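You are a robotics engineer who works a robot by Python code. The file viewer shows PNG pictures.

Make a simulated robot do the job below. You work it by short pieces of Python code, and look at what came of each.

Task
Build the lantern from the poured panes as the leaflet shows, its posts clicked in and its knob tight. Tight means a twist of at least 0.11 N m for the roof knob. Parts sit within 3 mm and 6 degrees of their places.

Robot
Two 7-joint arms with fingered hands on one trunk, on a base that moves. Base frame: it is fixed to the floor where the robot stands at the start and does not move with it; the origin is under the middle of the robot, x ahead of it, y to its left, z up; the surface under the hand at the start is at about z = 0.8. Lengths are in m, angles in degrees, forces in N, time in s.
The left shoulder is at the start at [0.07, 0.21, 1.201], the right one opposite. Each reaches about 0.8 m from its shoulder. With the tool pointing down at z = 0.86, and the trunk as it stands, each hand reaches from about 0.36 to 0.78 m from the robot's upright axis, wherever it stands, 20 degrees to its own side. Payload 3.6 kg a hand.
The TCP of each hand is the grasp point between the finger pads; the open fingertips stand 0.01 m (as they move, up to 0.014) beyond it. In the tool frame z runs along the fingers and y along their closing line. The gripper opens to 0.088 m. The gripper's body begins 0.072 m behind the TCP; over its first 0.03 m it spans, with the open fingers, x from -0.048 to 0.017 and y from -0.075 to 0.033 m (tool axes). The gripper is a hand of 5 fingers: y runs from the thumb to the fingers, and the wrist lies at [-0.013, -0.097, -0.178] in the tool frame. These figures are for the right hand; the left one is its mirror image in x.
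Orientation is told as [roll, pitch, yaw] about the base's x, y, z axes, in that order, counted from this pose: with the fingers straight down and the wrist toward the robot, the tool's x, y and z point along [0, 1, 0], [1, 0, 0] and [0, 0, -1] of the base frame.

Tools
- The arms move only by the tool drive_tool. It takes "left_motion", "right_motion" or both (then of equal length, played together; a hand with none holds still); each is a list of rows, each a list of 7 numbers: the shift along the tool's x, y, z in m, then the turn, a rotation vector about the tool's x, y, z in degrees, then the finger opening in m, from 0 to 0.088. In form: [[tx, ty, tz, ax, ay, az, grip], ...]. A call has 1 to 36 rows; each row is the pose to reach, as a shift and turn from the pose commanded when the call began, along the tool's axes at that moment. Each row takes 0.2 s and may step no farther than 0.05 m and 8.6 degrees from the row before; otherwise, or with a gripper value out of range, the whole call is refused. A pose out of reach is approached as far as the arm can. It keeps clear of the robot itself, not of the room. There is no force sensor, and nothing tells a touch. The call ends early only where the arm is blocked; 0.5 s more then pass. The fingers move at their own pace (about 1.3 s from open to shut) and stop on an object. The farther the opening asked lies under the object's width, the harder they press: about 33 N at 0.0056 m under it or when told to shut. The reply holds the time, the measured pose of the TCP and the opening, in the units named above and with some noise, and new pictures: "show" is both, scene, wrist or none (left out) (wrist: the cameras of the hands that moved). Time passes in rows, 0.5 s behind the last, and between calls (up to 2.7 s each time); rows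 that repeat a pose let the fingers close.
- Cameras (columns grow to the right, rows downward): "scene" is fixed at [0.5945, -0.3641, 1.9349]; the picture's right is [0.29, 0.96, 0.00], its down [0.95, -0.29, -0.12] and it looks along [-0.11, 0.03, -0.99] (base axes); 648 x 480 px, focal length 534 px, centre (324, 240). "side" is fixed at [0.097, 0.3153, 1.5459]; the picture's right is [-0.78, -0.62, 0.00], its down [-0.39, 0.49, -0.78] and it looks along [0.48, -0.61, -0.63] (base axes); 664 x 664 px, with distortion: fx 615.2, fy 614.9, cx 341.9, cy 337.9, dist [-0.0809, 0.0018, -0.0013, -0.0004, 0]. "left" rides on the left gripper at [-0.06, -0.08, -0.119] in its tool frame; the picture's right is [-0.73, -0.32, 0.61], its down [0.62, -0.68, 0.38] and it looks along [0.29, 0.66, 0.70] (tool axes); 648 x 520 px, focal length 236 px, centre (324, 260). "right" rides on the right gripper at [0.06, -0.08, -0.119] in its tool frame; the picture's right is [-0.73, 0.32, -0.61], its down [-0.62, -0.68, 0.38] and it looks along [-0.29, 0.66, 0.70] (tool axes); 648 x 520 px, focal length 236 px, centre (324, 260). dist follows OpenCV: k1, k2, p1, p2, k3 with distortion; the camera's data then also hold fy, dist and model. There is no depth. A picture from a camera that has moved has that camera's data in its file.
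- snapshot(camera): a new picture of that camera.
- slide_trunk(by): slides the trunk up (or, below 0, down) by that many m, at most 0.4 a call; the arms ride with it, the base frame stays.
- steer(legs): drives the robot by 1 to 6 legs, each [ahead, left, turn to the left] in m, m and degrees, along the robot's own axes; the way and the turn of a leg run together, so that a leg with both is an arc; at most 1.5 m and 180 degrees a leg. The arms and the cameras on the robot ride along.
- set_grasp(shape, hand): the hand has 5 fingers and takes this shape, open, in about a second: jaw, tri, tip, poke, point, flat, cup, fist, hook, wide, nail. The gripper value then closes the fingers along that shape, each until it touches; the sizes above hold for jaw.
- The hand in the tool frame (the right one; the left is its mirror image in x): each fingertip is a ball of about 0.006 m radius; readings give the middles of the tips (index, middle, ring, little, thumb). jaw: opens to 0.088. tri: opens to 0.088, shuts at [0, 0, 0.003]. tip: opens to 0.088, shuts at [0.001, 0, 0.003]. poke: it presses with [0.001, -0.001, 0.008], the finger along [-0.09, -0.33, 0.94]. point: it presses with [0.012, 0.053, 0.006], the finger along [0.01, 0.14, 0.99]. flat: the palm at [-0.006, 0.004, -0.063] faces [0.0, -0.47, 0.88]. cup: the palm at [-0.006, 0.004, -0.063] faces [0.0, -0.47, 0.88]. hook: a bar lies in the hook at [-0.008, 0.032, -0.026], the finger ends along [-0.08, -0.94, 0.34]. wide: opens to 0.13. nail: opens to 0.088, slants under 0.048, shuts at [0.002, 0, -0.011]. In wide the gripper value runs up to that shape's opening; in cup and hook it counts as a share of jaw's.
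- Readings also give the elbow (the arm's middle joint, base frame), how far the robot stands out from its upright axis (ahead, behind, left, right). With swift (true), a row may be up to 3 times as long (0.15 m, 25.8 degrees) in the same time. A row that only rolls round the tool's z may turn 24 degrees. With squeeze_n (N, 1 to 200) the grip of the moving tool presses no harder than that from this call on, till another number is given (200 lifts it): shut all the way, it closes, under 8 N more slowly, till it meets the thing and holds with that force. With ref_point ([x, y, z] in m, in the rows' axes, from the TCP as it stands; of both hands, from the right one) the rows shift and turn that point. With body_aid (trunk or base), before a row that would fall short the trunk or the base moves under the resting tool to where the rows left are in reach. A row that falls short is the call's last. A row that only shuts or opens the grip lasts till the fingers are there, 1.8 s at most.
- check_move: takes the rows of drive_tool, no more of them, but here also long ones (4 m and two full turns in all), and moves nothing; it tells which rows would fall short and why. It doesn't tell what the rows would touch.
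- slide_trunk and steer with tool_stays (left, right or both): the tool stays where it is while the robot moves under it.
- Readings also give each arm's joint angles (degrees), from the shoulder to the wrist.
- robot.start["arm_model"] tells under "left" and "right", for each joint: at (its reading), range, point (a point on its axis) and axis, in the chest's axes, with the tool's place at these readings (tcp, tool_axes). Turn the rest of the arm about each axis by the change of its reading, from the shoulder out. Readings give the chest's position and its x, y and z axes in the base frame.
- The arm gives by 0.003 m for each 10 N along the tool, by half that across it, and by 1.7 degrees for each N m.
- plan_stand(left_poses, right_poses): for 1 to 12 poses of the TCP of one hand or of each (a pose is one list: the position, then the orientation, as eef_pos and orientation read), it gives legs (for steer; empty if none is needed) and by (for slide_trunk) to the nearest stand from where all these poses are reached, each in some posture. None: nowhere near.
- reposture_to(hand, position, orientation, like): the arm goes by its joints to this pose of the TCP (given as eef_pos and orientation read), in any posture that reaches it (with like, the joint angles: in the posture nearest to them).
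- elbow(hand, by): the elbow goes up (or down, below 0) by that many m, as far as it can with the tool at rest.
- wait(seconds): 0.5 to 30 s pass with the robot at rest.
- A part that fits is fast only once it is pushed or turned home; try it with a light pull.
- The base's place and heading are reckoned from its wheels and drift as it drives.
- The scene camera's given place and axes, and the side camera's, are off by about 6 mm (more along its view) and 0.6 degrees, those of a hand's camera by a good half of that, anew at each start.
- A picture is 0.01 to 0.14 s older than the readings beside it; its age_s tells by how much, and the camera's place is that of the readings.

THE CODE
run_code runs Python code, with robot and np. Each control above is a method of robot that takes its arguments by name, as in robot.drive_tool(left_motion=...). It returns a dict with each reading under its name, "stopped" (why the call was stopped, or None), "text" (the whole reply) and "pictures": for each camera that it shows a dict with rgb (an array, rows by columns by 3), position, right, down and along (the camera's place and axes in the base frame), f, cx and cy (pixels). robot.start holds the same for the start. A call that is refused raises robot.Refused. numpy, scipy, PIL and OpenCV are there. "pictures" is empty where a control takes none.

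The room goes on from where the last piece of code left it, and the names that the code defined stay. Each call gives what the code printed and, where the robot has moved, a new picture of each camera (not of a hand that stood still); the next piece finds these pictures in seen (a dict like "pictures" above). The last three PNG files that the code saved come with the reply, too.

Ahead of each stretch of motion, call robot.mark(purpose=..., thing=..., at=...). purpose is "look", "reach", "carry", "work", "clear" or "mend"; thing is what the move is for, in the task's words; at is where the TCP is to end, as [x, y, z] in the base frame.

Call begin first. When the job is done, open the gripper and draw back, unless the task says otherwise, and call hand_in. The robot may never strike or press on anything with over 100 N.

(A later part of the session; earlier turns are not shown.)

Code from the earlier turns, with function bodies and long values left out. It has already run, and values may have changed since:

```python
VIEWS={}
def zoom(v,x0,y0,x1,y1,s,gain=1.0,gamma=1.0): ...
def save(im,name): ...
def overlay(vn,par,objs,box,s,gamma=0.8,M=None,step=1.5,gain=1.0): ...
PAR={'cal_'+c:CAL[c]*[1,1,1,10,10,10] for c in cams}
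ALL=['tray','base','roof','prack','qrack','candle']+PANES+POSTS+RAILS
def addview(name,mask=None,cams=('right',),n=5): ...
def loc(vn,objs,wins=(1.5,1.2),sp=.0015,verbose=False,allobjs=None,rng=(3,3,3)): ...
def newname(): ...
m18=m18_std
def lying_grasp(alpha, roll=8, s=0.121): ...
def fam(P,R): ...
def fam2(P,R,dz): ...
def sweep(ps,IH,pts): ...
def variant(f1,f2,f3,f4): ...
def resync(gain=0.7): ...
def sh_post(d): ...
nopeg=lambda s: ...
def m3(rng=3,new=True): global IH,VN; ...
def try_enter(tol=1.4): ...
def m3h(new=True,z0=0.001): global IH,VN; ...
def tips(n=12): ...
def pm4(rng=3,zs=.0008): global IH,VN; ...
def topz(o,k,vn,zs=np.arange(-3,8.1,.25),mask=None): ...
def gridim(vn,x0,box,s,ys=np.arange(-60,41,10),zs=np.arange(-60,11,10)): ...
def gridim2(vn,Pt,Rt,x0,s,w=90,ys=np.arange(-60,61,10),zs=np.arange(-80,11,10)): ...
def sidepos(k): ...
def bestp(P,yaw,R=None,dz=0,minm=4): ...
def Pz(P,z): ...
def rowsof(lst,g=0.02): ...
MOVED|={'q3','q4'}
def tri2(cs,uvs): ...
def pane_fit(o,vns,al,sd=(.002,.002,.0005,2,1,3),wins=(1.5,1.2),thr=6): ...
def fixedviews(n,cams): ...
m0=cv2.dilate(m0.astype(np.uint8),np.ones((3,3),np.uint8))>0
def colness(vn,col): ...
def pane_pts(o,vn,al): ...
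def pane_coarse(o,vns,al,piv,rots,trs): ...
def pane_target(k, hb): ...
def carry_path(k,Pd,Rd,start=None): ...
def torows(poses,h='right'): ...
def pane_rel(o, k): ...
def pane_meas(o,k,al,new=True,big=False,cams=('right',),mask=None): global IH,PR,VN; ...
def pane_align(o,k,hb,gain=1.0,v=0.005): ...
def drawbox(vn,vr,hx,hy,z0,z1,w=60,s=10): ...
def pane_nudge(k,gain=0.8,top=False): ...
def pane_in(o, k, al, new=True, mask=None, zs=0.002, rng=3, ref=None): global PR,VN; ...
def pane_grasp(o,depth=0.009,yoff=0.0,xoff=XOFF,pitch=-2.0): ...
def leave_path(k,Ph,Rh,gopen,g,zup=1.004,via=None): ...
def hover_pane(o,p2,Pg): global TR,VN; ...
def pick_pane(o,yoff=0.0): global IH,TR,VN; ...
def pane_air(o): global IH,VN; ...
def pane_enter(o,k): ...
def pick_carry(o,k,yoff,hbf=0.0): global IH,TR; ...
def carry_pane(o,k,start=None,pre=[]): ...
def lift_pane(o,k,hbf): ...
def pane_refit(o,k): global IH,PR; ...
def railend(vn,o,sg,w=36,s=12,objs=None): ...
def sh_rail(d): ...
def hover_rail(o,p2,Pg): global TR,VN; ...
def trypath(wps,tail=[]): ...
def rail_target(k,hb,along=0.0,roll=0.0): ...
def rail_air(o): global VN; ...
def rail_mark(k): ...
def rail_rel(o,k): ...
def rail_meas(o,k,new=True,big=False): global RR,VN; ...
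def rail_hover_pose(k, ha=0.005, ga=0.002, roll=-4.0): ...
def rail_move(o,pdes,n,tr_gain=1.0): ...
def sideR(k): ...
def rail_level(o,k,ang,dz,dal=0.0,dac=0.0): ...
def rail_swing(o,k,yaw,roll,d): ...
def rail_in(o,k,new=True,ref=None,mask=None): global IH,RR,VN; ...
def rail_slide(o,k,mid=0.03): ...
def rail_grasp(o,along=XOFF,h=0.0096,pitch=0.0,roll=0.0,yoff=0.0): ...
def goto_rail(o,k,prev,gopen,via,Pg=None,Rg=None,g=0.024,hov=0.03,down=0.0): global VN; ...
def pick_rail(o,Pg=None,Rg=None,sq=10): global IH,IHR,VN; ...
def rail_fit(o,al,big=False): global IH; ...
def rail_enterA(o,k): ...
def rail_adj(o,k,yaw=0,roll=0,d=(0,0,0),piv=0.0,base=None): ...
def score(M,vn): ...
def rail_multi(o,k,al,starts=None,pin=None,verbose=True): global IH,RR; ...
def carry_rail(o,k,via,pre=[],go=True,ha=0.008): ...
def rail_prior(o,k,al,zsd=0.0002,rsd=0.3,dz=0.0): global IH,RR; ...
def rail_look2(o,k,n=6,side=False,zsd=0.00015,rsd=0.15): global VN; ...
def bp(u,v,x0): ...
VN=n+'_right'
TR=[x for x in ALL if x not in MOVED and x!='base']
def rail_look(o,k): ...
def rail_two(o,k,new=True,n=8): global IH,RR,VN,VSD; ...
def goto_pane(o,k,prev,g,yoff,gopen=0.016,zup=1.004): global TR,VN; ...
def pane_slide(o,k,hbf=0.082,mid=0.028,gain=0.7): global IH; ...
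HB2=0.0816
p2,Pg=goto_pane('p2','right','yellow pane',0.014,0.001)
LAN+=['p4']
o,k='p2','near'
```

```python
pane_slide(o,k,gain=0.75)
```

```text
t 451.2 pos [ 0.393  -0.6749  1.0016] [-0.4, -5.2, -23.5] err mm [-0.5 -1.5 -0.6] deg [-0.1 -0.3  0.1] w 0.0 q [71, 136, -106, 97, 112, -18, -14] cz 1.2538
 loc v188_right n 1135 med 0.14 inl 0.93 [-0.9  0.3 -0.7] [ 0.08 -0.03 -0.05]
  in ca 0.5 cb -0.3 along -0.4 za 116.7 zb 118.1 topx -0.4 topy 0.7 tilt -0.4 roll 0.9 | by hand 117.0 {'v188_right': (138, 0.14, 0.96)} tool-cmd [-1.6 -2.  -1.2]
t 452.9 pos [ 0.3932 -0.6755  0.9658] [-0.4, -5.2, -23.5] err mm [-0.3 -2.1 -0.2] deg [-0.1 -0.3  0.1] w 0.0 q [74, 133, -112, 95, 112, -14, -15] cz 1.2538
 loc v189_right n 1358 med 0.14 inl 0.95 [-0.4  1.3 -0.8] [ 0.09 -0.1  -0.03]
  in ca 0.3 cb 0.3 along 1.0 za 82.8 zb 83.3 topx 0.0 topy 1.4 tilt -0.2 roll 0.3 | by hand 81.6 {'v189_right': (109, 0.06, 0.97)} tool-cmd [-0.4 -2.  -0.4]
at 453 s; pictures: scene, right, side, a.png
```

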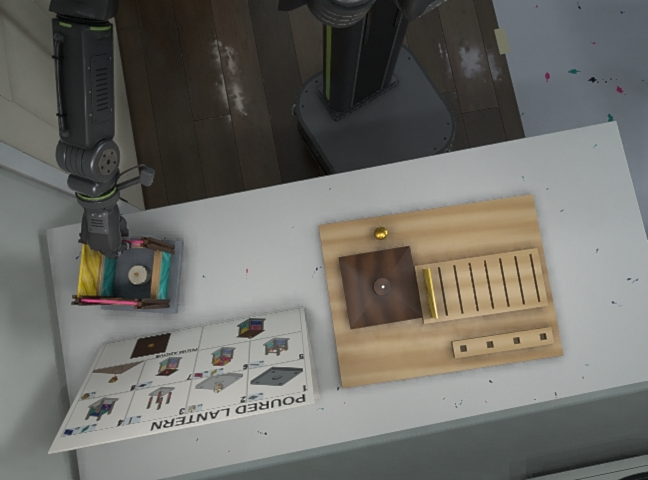

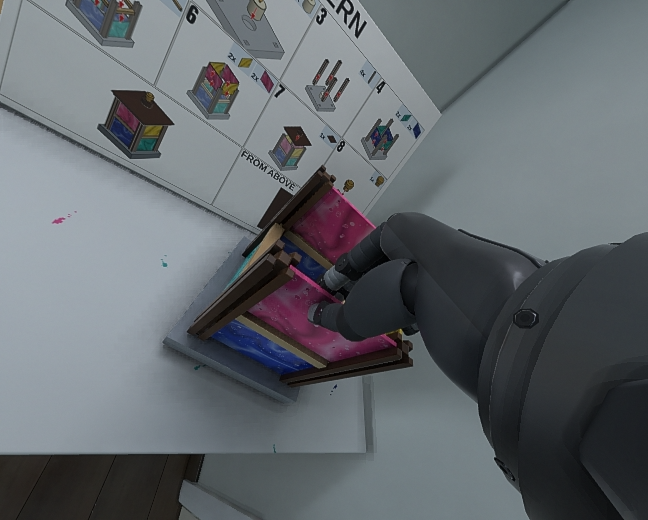

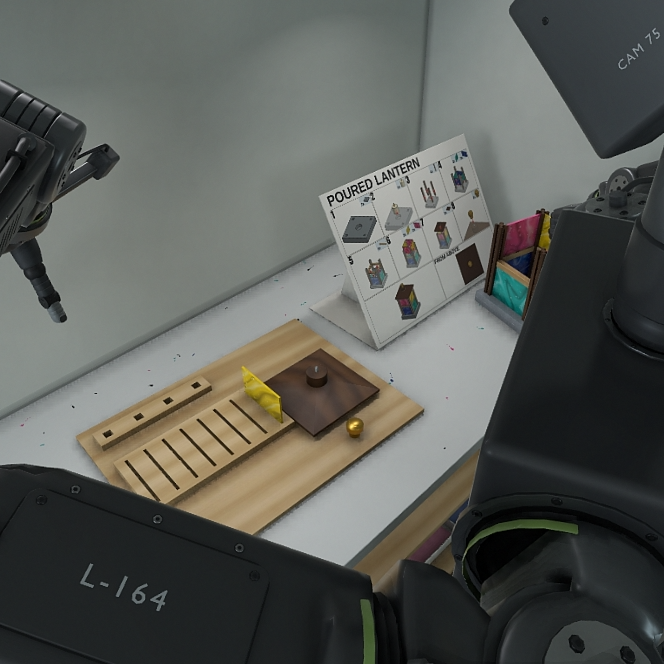

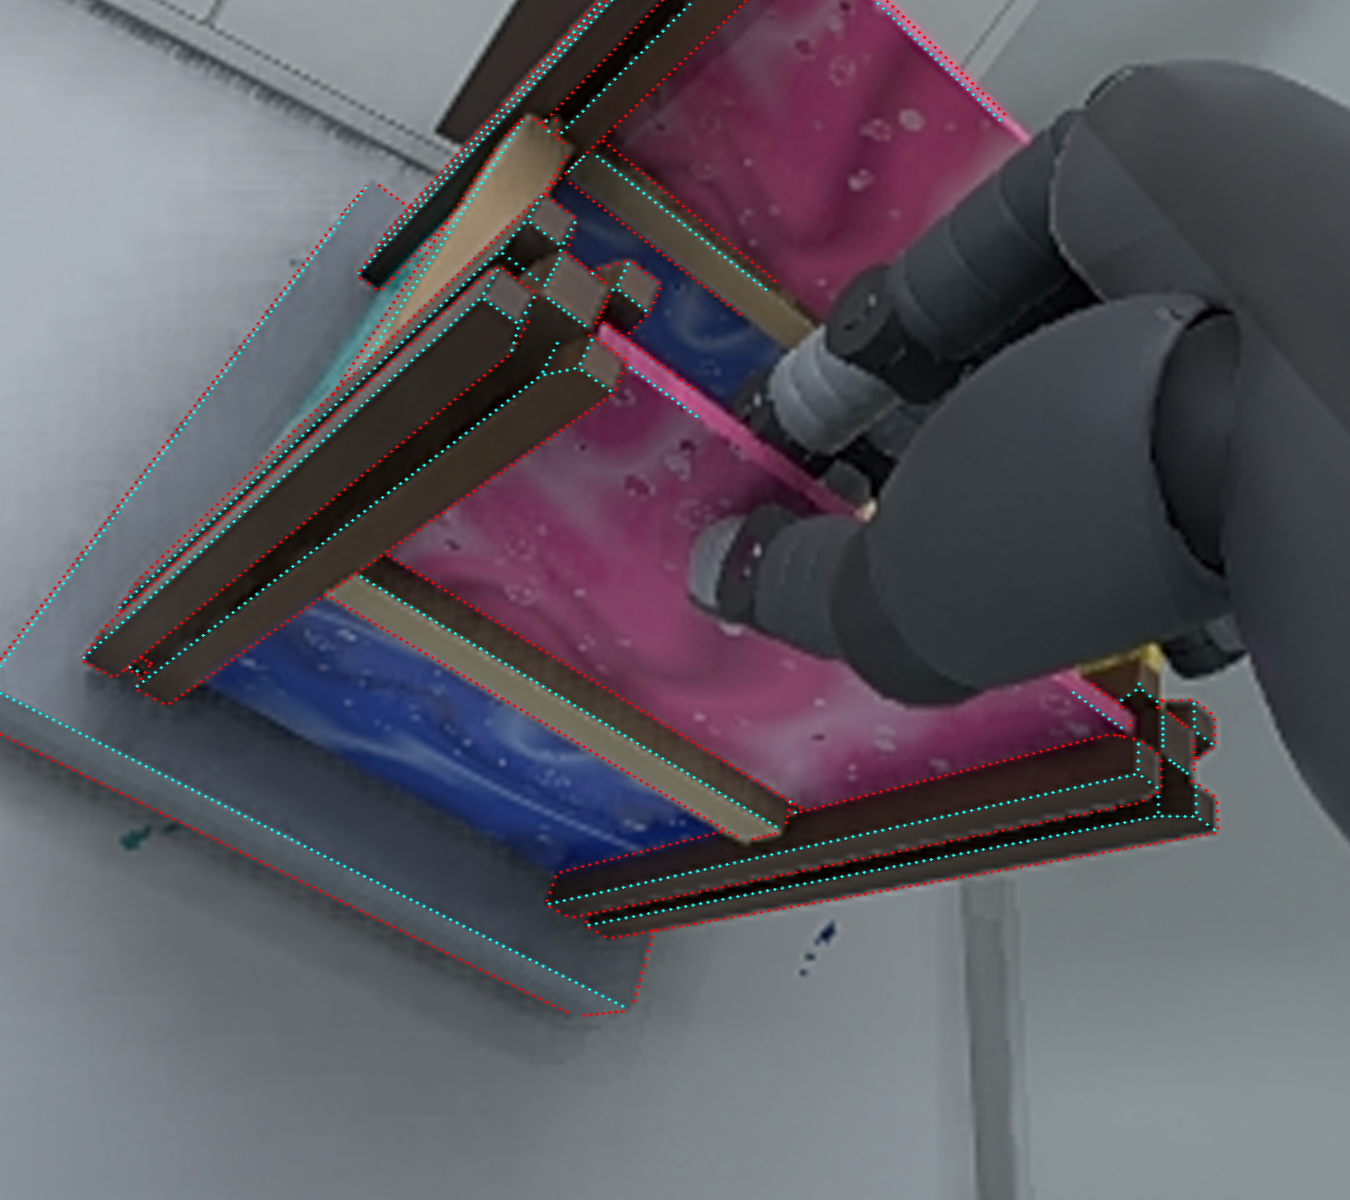

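```python
p2,Pg=goto_pane('p1','near','pink pane',0.016,0.001)
pane_in('p2','near',LAN,new=False,ref=HB2)
PAR['p2']=pane_target('near',HB2); LAN+=['p2']
save(overlay(VN,PAR,LAN,(130,160,440,440),4),'b.png')
assert abs((PR['za']+PR['zb'])/2-81.6)<2
hover_pane('p1',p2,Pg)
```

```text
3 18 every row is in reach
t 455.2 pos [ 0.3941 -0.6763  1.0051] [-0.5, -5.1, -23.6] err mm [ 0.6 -2.9  1.1] deg [-0.1 -0.2 -0. ] w 0.0157 q [69, 135, -105, 97, 115, -18, -16] cz 1.2518
 loc v190_right n 1067 med 0.14 inl 0.93 [ 0.1  0.8 -0.8] [ 0.18 -0.06 -0.08]
  in ca 0.0 cb 0.1 along 0.1 za 83.1 zb 82.9 topx -0.0 topy -0.0 tilt -0.1 roll -0.1 | by hand 81.6 {'v190_right': (118, 0.09, 0.98)} tool-cmd [ 0.3 -2.7 -0.2]
t 459.3 pos [ 0.631  -0.1533  0.8898] [-0.1, -1.9, 81.5] err mm [-0.7 -1.2 -2.8] deg [-0.1 -0.1 -0.1] w 0.0157 q [53, 61, -73, 88, 106, -47, -56] cz 1.253
 loc v191_right n 658 med 0.12 inl 0.97 [-0.4 -0.6  0.7] [-0.01  0.06 -0.05]
  p1 [ 0.6459 -0.1556  0.8775 81.6349  0.0271 -0.7902] shift [ 0.6 -0.4 -0.1] {'v191_right': (100, 0.09, 0.93)} tool-cmd [-0.5 -2.2 -3.2]
at 459 s; pictures: scene, right, side, b.png, a.png
```

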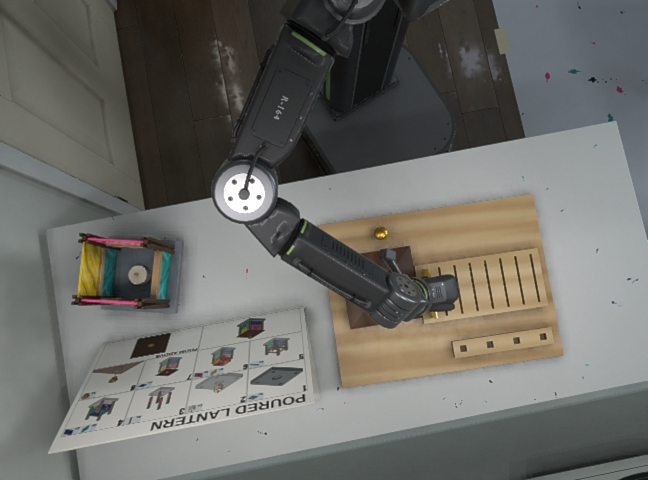

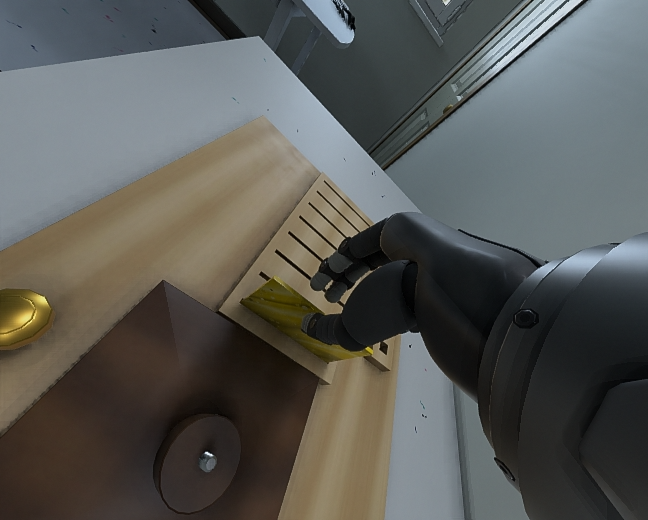

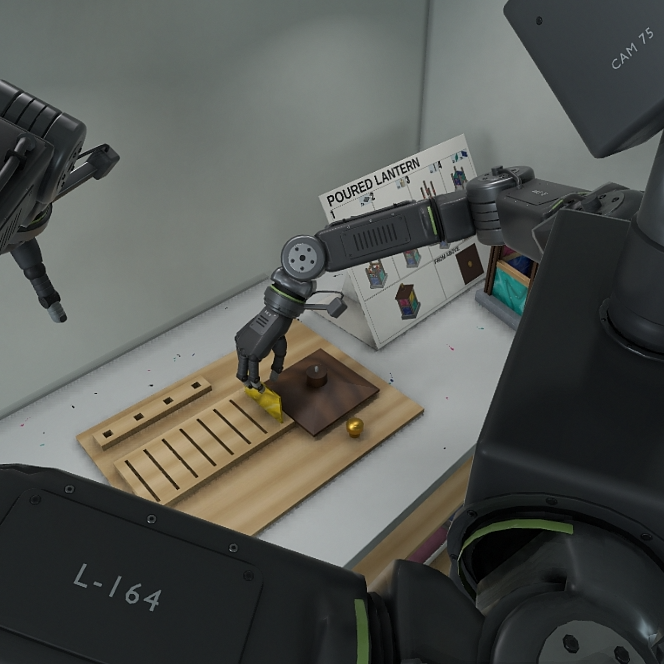

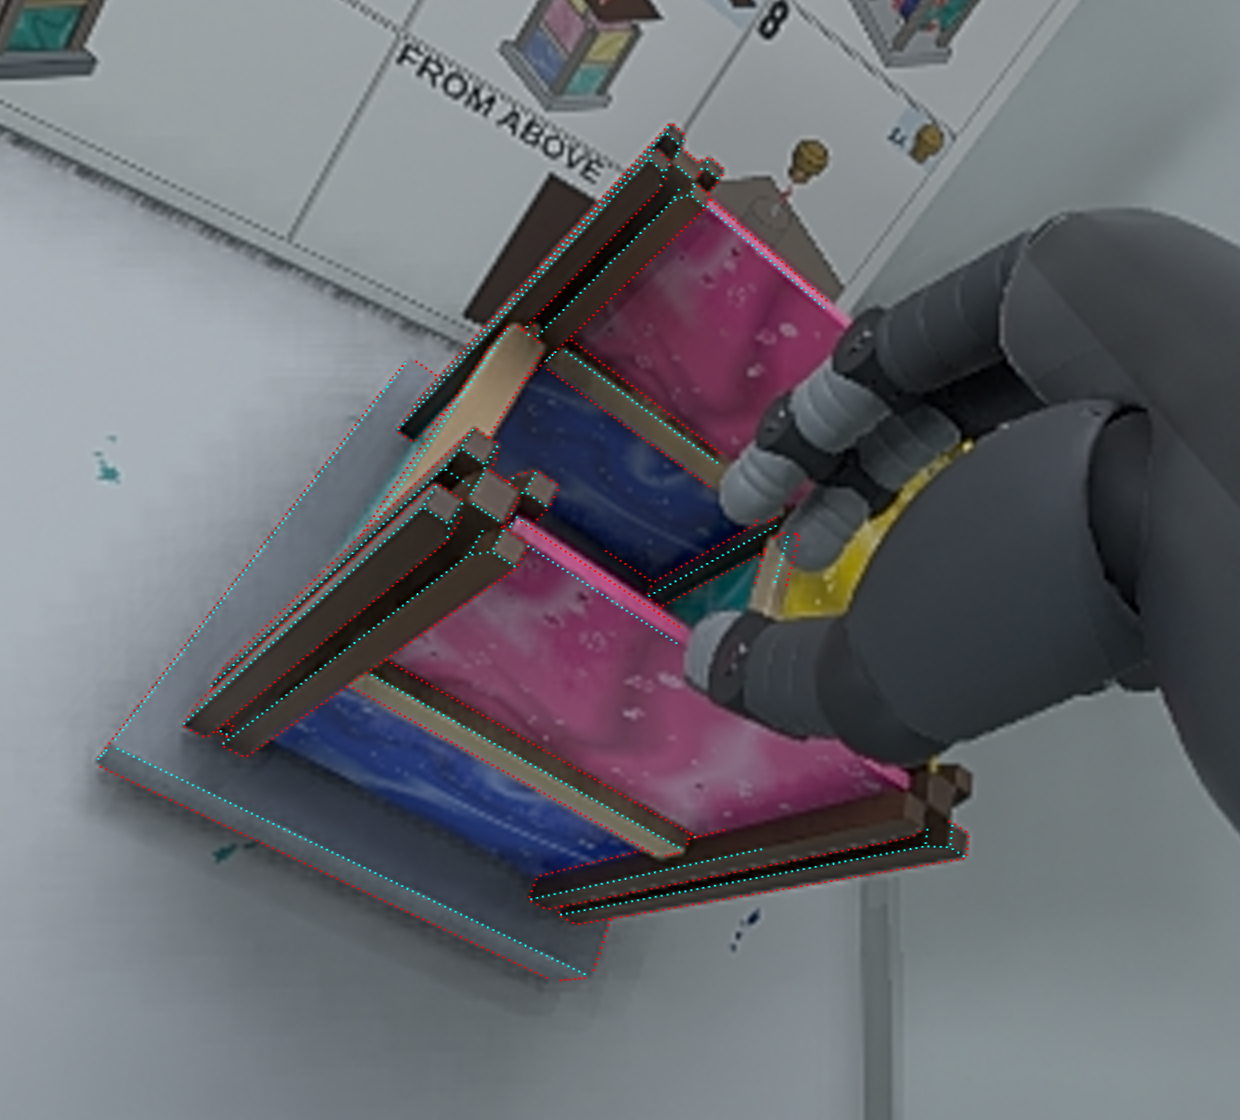

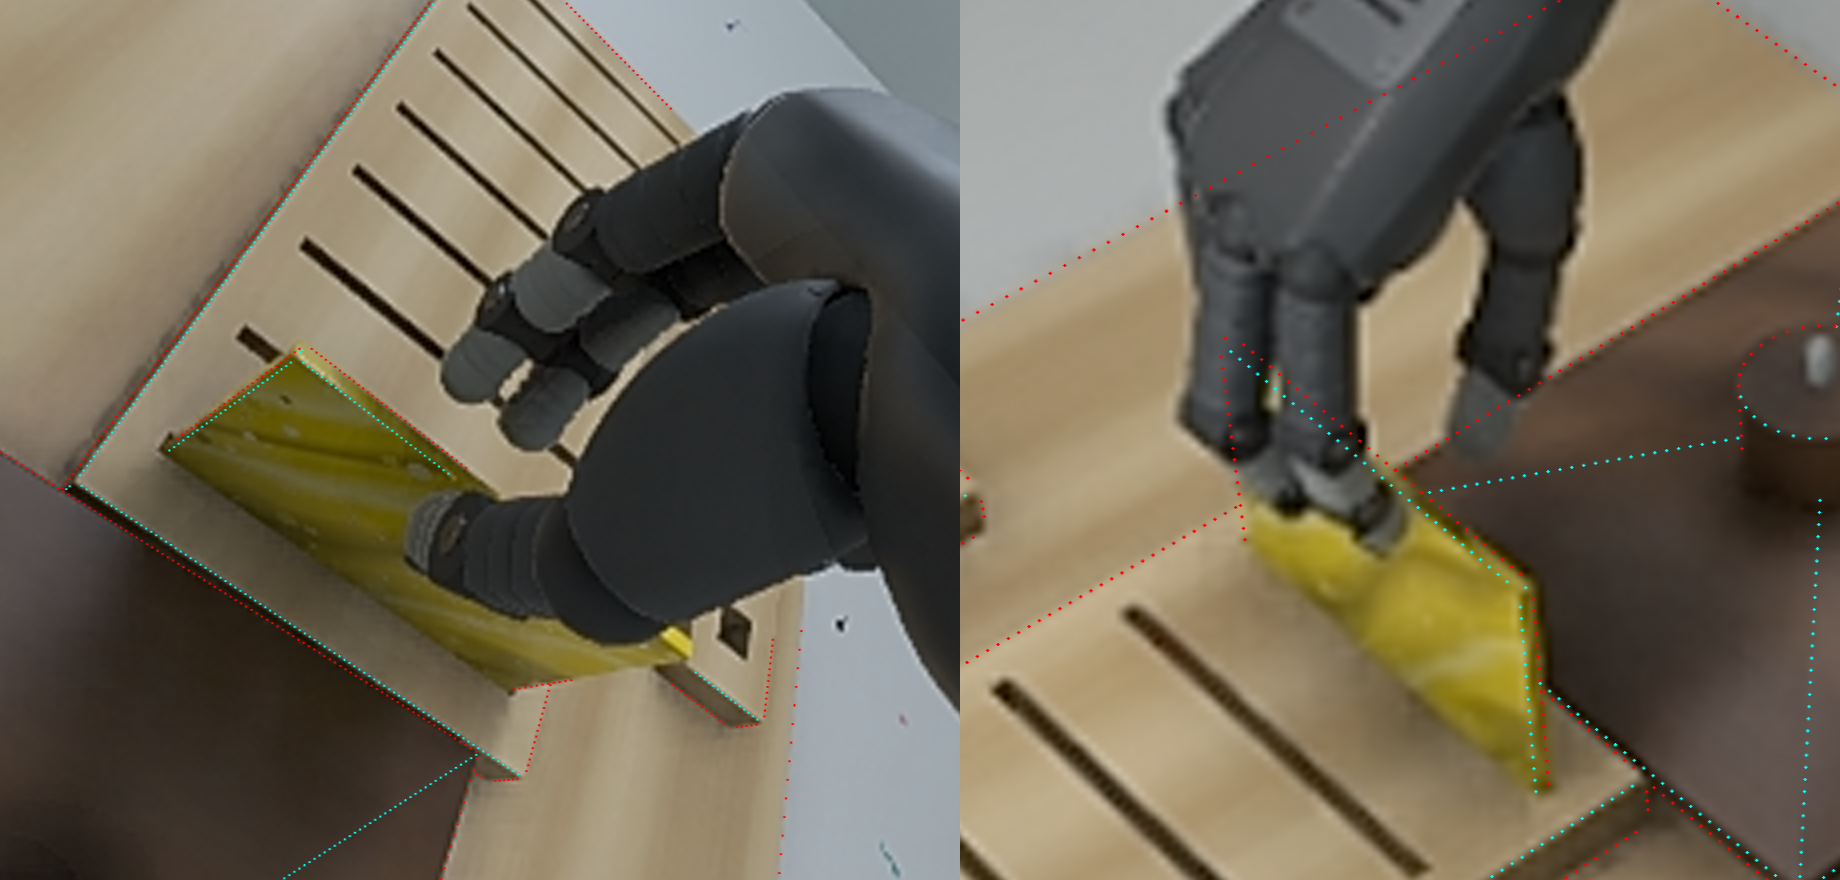

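```python
n=newname(); addview(n,m18,('right',),n=10); VROOF1=n+'_right'; loc(VROOF1,[x for x in TR if x not in('p1','roof')],allobjs=TR)
o,k='p1','left'
pick_carry(o,k,0.001,hbf=0.082)
```

```text
loc v192_right n 279 med 0.08 inl 0.98 [-0.1 -0.5  1.1] [-0.03  0.03  0.  ]
t 461.5 pos [ 0.6315 -0.1525  0.87  ] [-0.1, -1.9, 81.5] err mm [-0.7 -0.1  1.5] deg [-0.1 -0.1 -0.1] w 0.0004 q [51, 59, -73, 86, 106, -46, -59] cz 1.253
 loc v193_right n 646 med 0.13 inl 0.98 [-0.1 -0.9  1.6] [0.04 0.07 0.03]
  p1 [ 0.6467 -0.1547  0.8774 81.6302  0.0175  0.7091] inhand [-14.3   0.5  -7.9] {'v193_right': (123, 0.1, 0.96)} tool-cmd [ 0.3 -0.4  1. ]
33 every row is in reach
t 468.6 pos [ 0.4712 -0.6604  1.051 ] [-0.7, -6.0, -109.4] err mm [ 0.2 -1.1  2.4] deg [-0.1 -0.2  0.1] w 0.0004 q [7, 121, -52, 95, 80, -68, 124] cz 1.2523
 loc v194_right n 1108 med 0.18 inl 0.91 [0.3 2.2 1. ] [-0.02 -0.07 -0.08]
   ca -0.3 cb 1.3 along 2.3 za 165.1 zb 163.0 topx 0.1 topy 0.8 tilt -0.3 roll -1.2 | inhand [-13.   -0.   -7.9] {'v194_right': (200, 0.07, 0.91)} tool-cmd [-0.8 -0.7  1.7]
elbow [0.2694, -0.4786, 1.394]
at 469 s; pictures: scene, right, side, a.png, b.png
```

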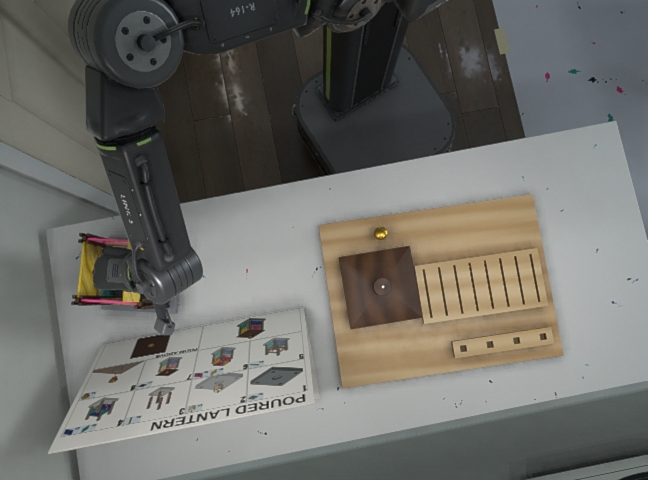

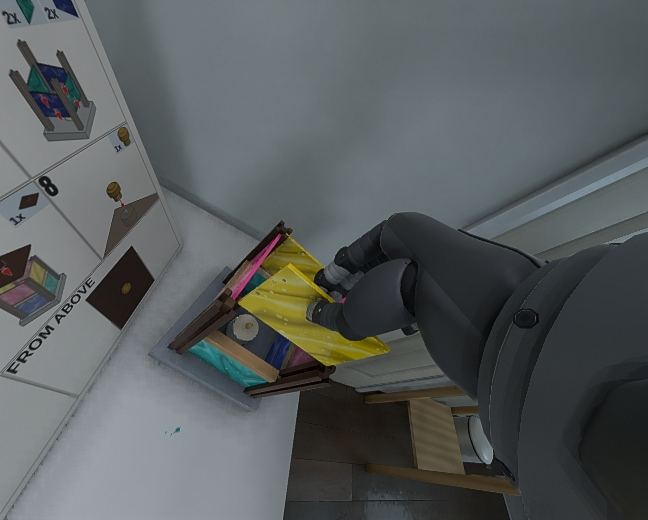

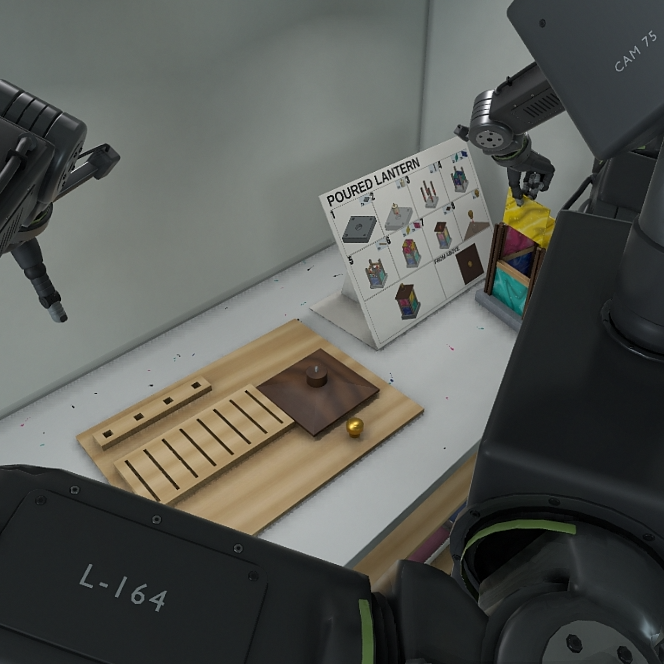

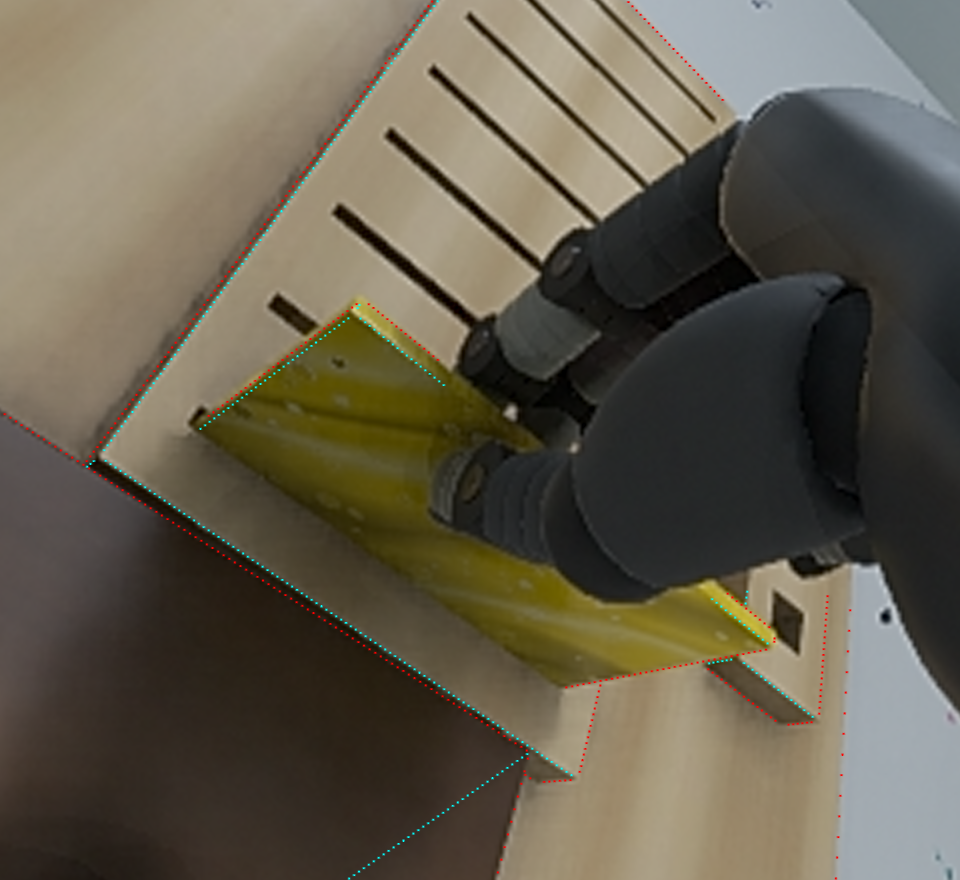

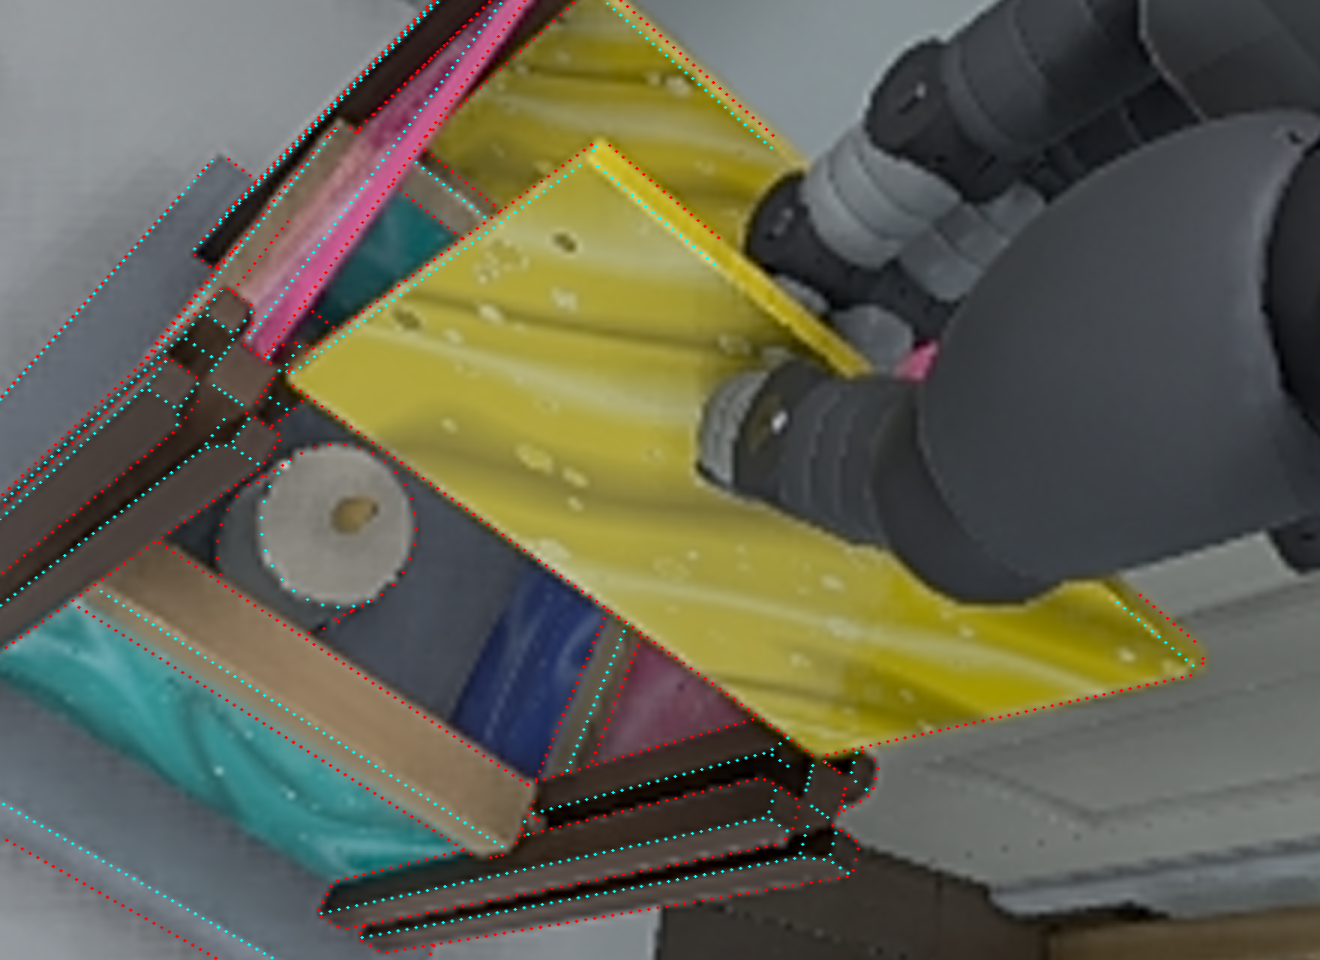

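```python
pane_enter(o,k)
```

```text
t 469.4 pos [ 0.4699 -0.6598  1.0463] [-2.2, -6.1, -110.0] err mm [-0.2 -0.9  3. ] deg [-0.4  0.2  0.3] w 0.0004 q [6, 120, -51, 94, 81, -69, 123] cz 1.2523
 loc v195_right n 1056 med 0.20 inl 0.89 [1.1 2.4 0.6] [ 0.02 -0.11 -0.17]
   ca 0.5 cb 0.4 along -0.1 za 159.6 zb 160.1 topx -0.1 topy 0.2 tilt -0.4 roll 0.3 | inhand [-12.9   0.   -7.8] {'v195_right': (205, 0.08, 0.91)} tool-cmd [-0.6 -0.7  2.6]
t 470.8 pos [ 0.47   -0.6586  1.0327] [-2.2, -6.0, -110.0] err mm [-0.3  0.1  2.5] deg [-0.3  0.2  0.3] w 0.0004 q [5, 118, -51, 93, 79, -69, 124] cz 1.2523
 loc v196_right n 1067 med 0.21 inl 0.88 [1.8 1.5 0.5] [ 0.05 -0.11 -0.13]
   ca 0.4 cb -0.3 along -0.1 za 145.6 zb 146.3 topx -0.8 topy 0.4 tilt -0.7 roll 0.4 | inhand [-13.    0.1  -7.5] {'v196_right': (199, 0.08, 0.88)} tool-cmd [-0.2 -0.3  2. ]
at 471 s; pictures: scene, right, side, a.png
```

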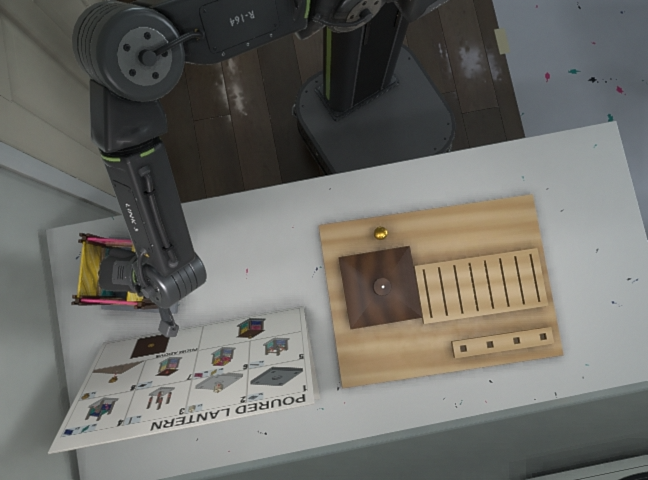

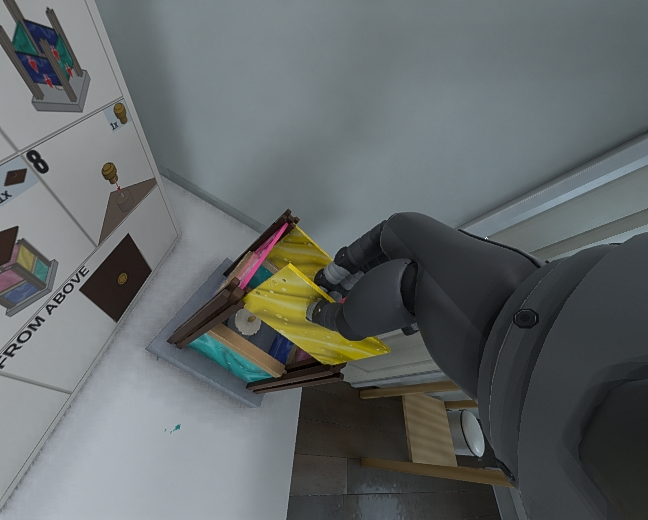

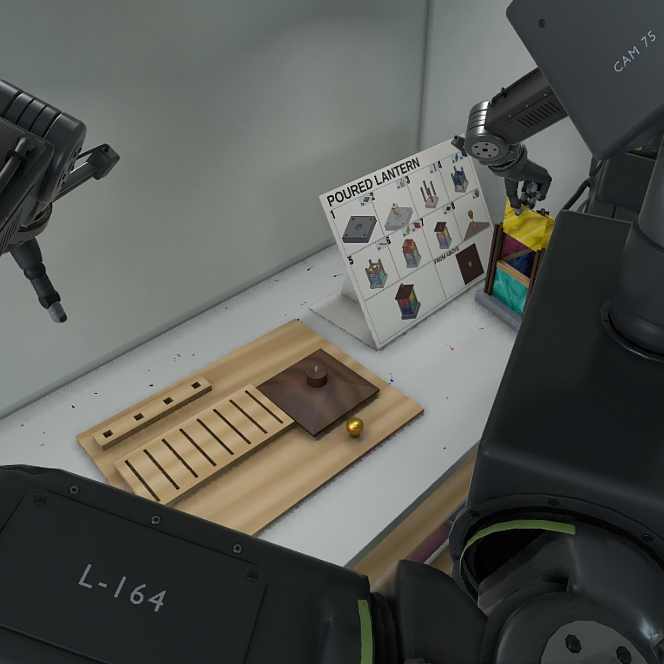

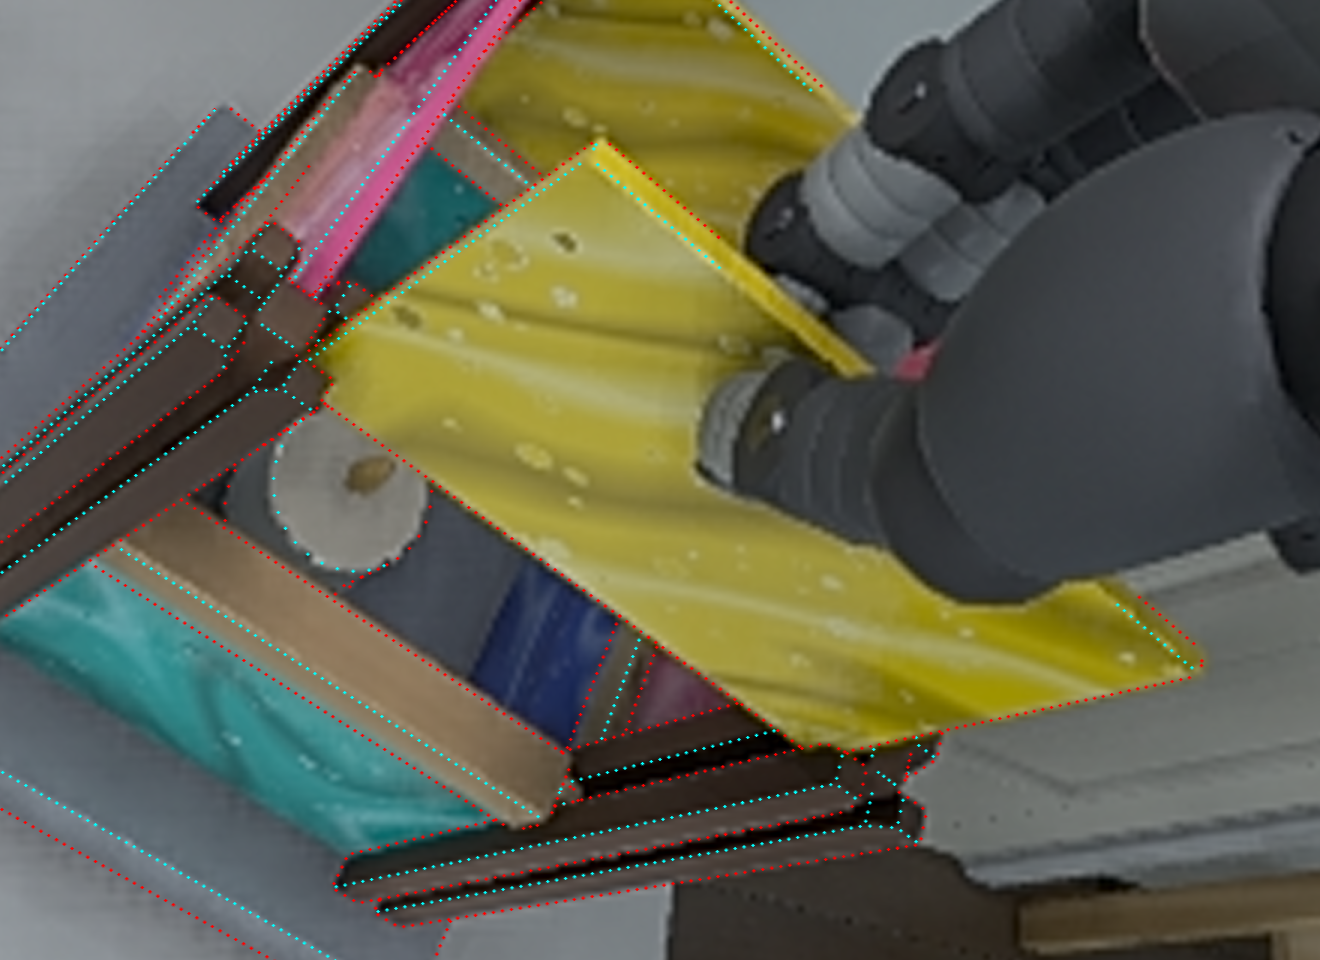

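```python
pane_slide(o,k,mid=0,gain=0.5)
```

```text
t 472.9 pos [ 0.4712 -0.661   0.9676] [-2.2, -6.0, -110.0] err mm [ 1.3 -2.   2.2] deg [-0.3  0.2  0.3] w 0.0004 q [2, 109, -50, 89, 73, -68, 129] cz 1.2524
 loc v197_right n 1310 med 0.17 inl 0.86 [1.8 2.7 0.4] [ 0.07 -0.17 -0.09]
  in ca 0.2 cb 0.1 along 0.3 za 81.7 zb 81.6 topx 0.0 topy 0.1 tilt -0.1 roll -0.1 | by hand 81.3 {'v197_right': (110, 0.06, 0.95)} tool-cmd [ 0.  -0.6  2.1]
at 473 s; pictures: scene, right, side, a.png
```

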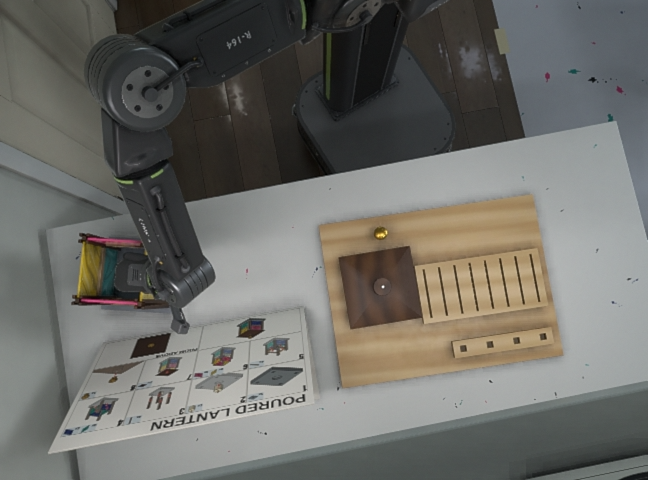

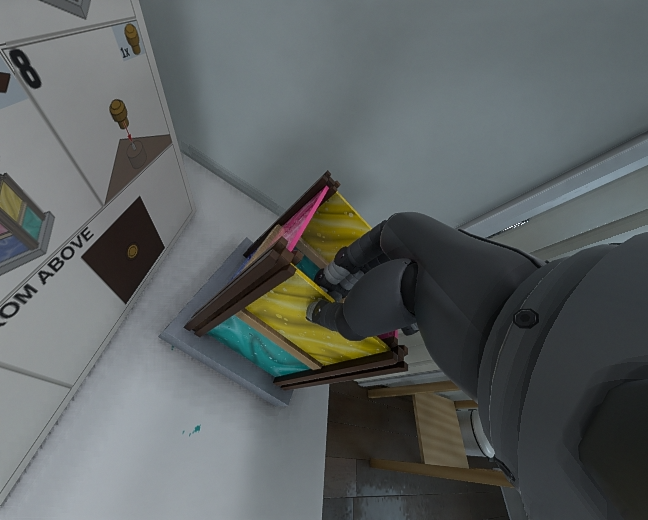

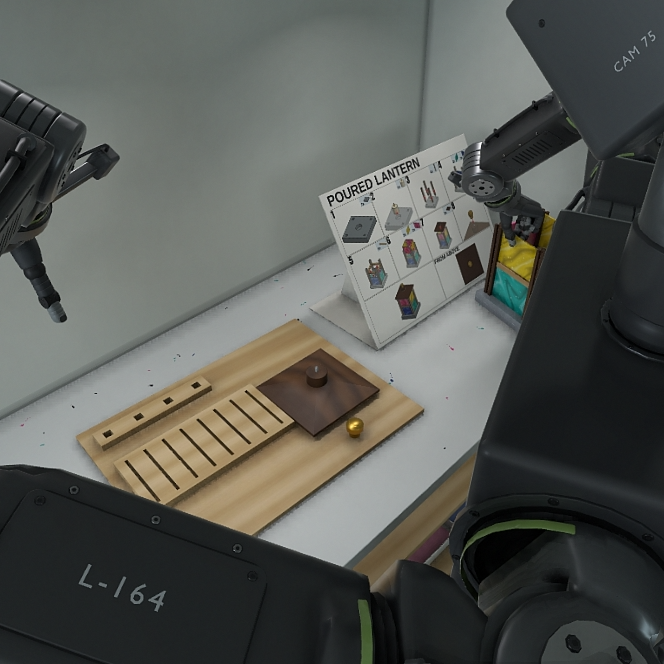

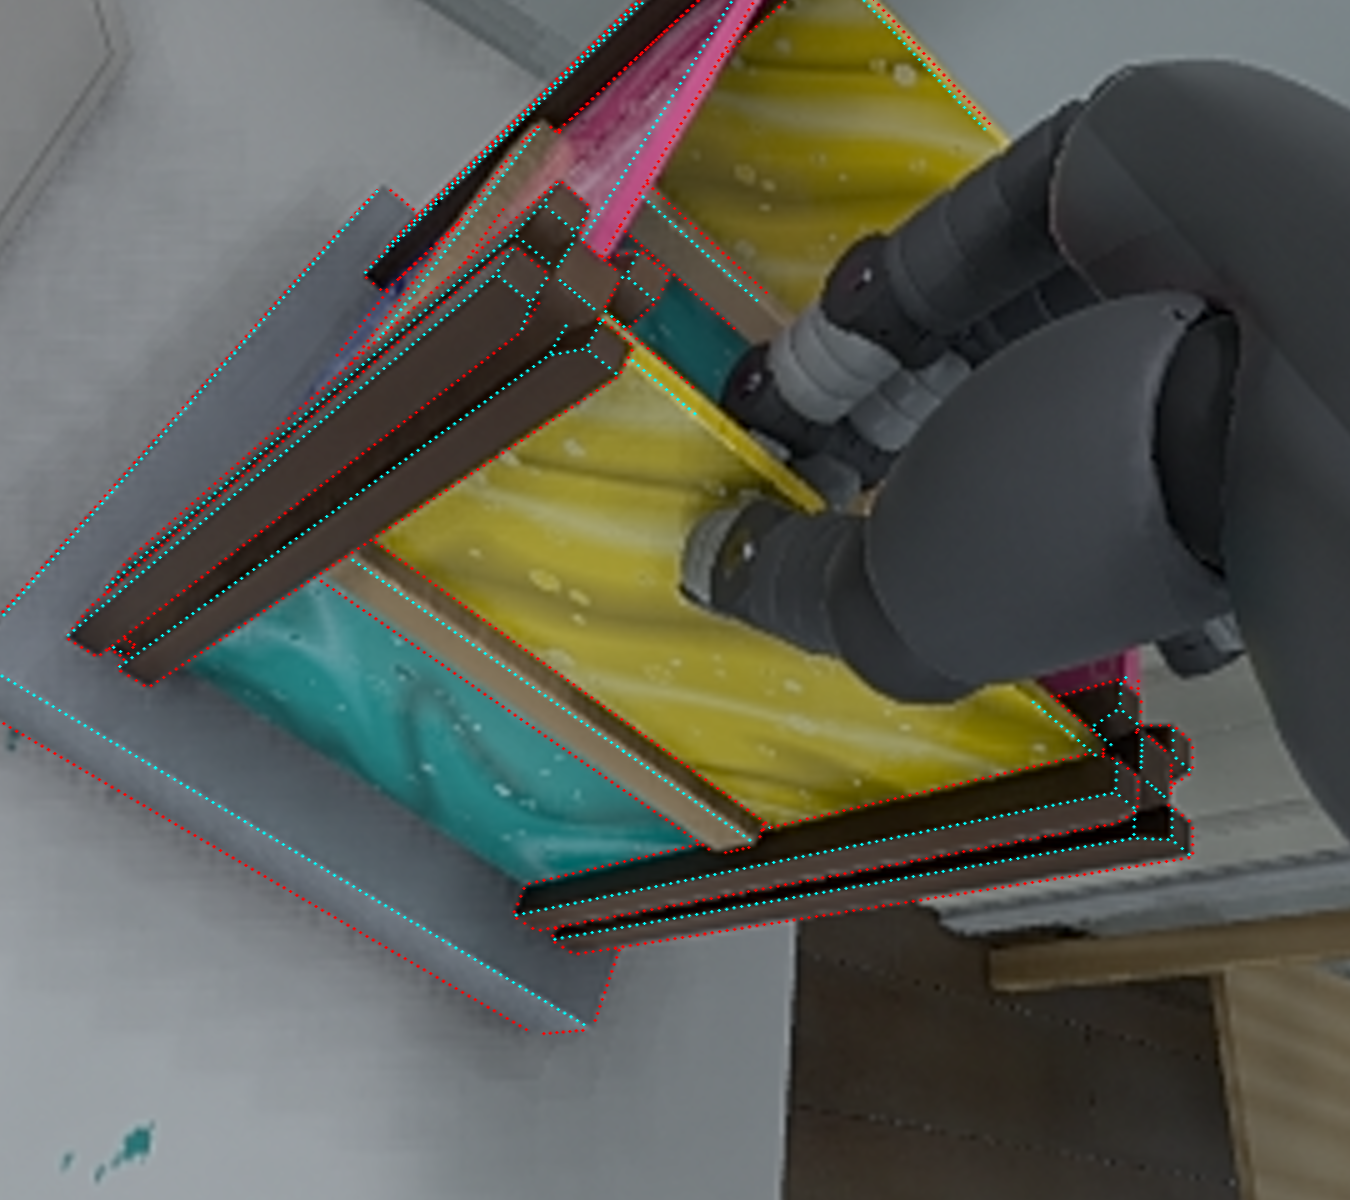

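```python
PAR['p1']=pane_target('left',HB2)
save(np.hstack([zoom(VIEWS['v164_right'],40,50,160,190,6,gamma=0.8),zoom(VIEWS['v173_right'],215,140,335,280,6,gamma=0.8)]),'a.png')
save(np.hstack([zoom(VIEWS[VROOF1],120,380,280,520,5,gamma=0.6),zoom(VIEWS[VROOF1],0,260,100,400,5,gamma=0.8)]),'b.png')
n=newname(); addview(n,m0,('scene','side'),n=12); VS2=fixedviews(n,['scene','side']); TR=[x for x in ALL if x not in MOVED and x!='base']; print(TR)
for v_ in VS2: loc(v_,['tray','prack','qrack'],allobjs=TR)
save(np.hstack([zoom(VIEWS[VS2[0]],330,215,430,335,7,gamma=0.7),zoom(VIEWS[VS2[1]],280,335,400,455,7,gamma=0.7)]),'c.png')
print({kk:np.round(v,4) for kk,v in PAR.items() if kk.startswith('d_')})
```

```text
['tray', 'roof', 'prack', 'qrack']
 loc v198_scene n 853 med 0.13 inl 0.89 [-0.5 -0.3 -0.2] [-0.04  0.02 -0.06]
 loc v198_side n 1078 med 0.09 inl 0.97 [0.2 0.5 0.3] [ 0.02 -0.01 -0.  ]
{'d_tray': array([0.1696, 0.2297, 0.0002]), 'd_base': array([0.0749, 0.0233, 0.055 , 0.0064, 0.0199]), 'd_roof': array([0.0752, 0.0035, 0.0174, 0.0229, 0.0389]), 'd_pane': array([0.0492, 0.0016, 0.07  ]), 'd_post': array([0.009 , 0.0021, 0.0036, 0.1559, 0.006 , 0.012 , 0.004 , 0.0049, 0.1559, 0.0028, 0.002 ]), 'd_rail': array([0.0451, 0.0058, 0.0114, 0.0016, 0.0492, 0.0001, 0.0113]), 'd_candle': array([0.0189, 0.0333]), 'd_prack': array([0.0599, 0.1289, 0.0135]), 'd_qrack': array([0.0169, 0.1025, 0.0123])}
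at 473 s; pictures: a.png, b.png, c.png
```

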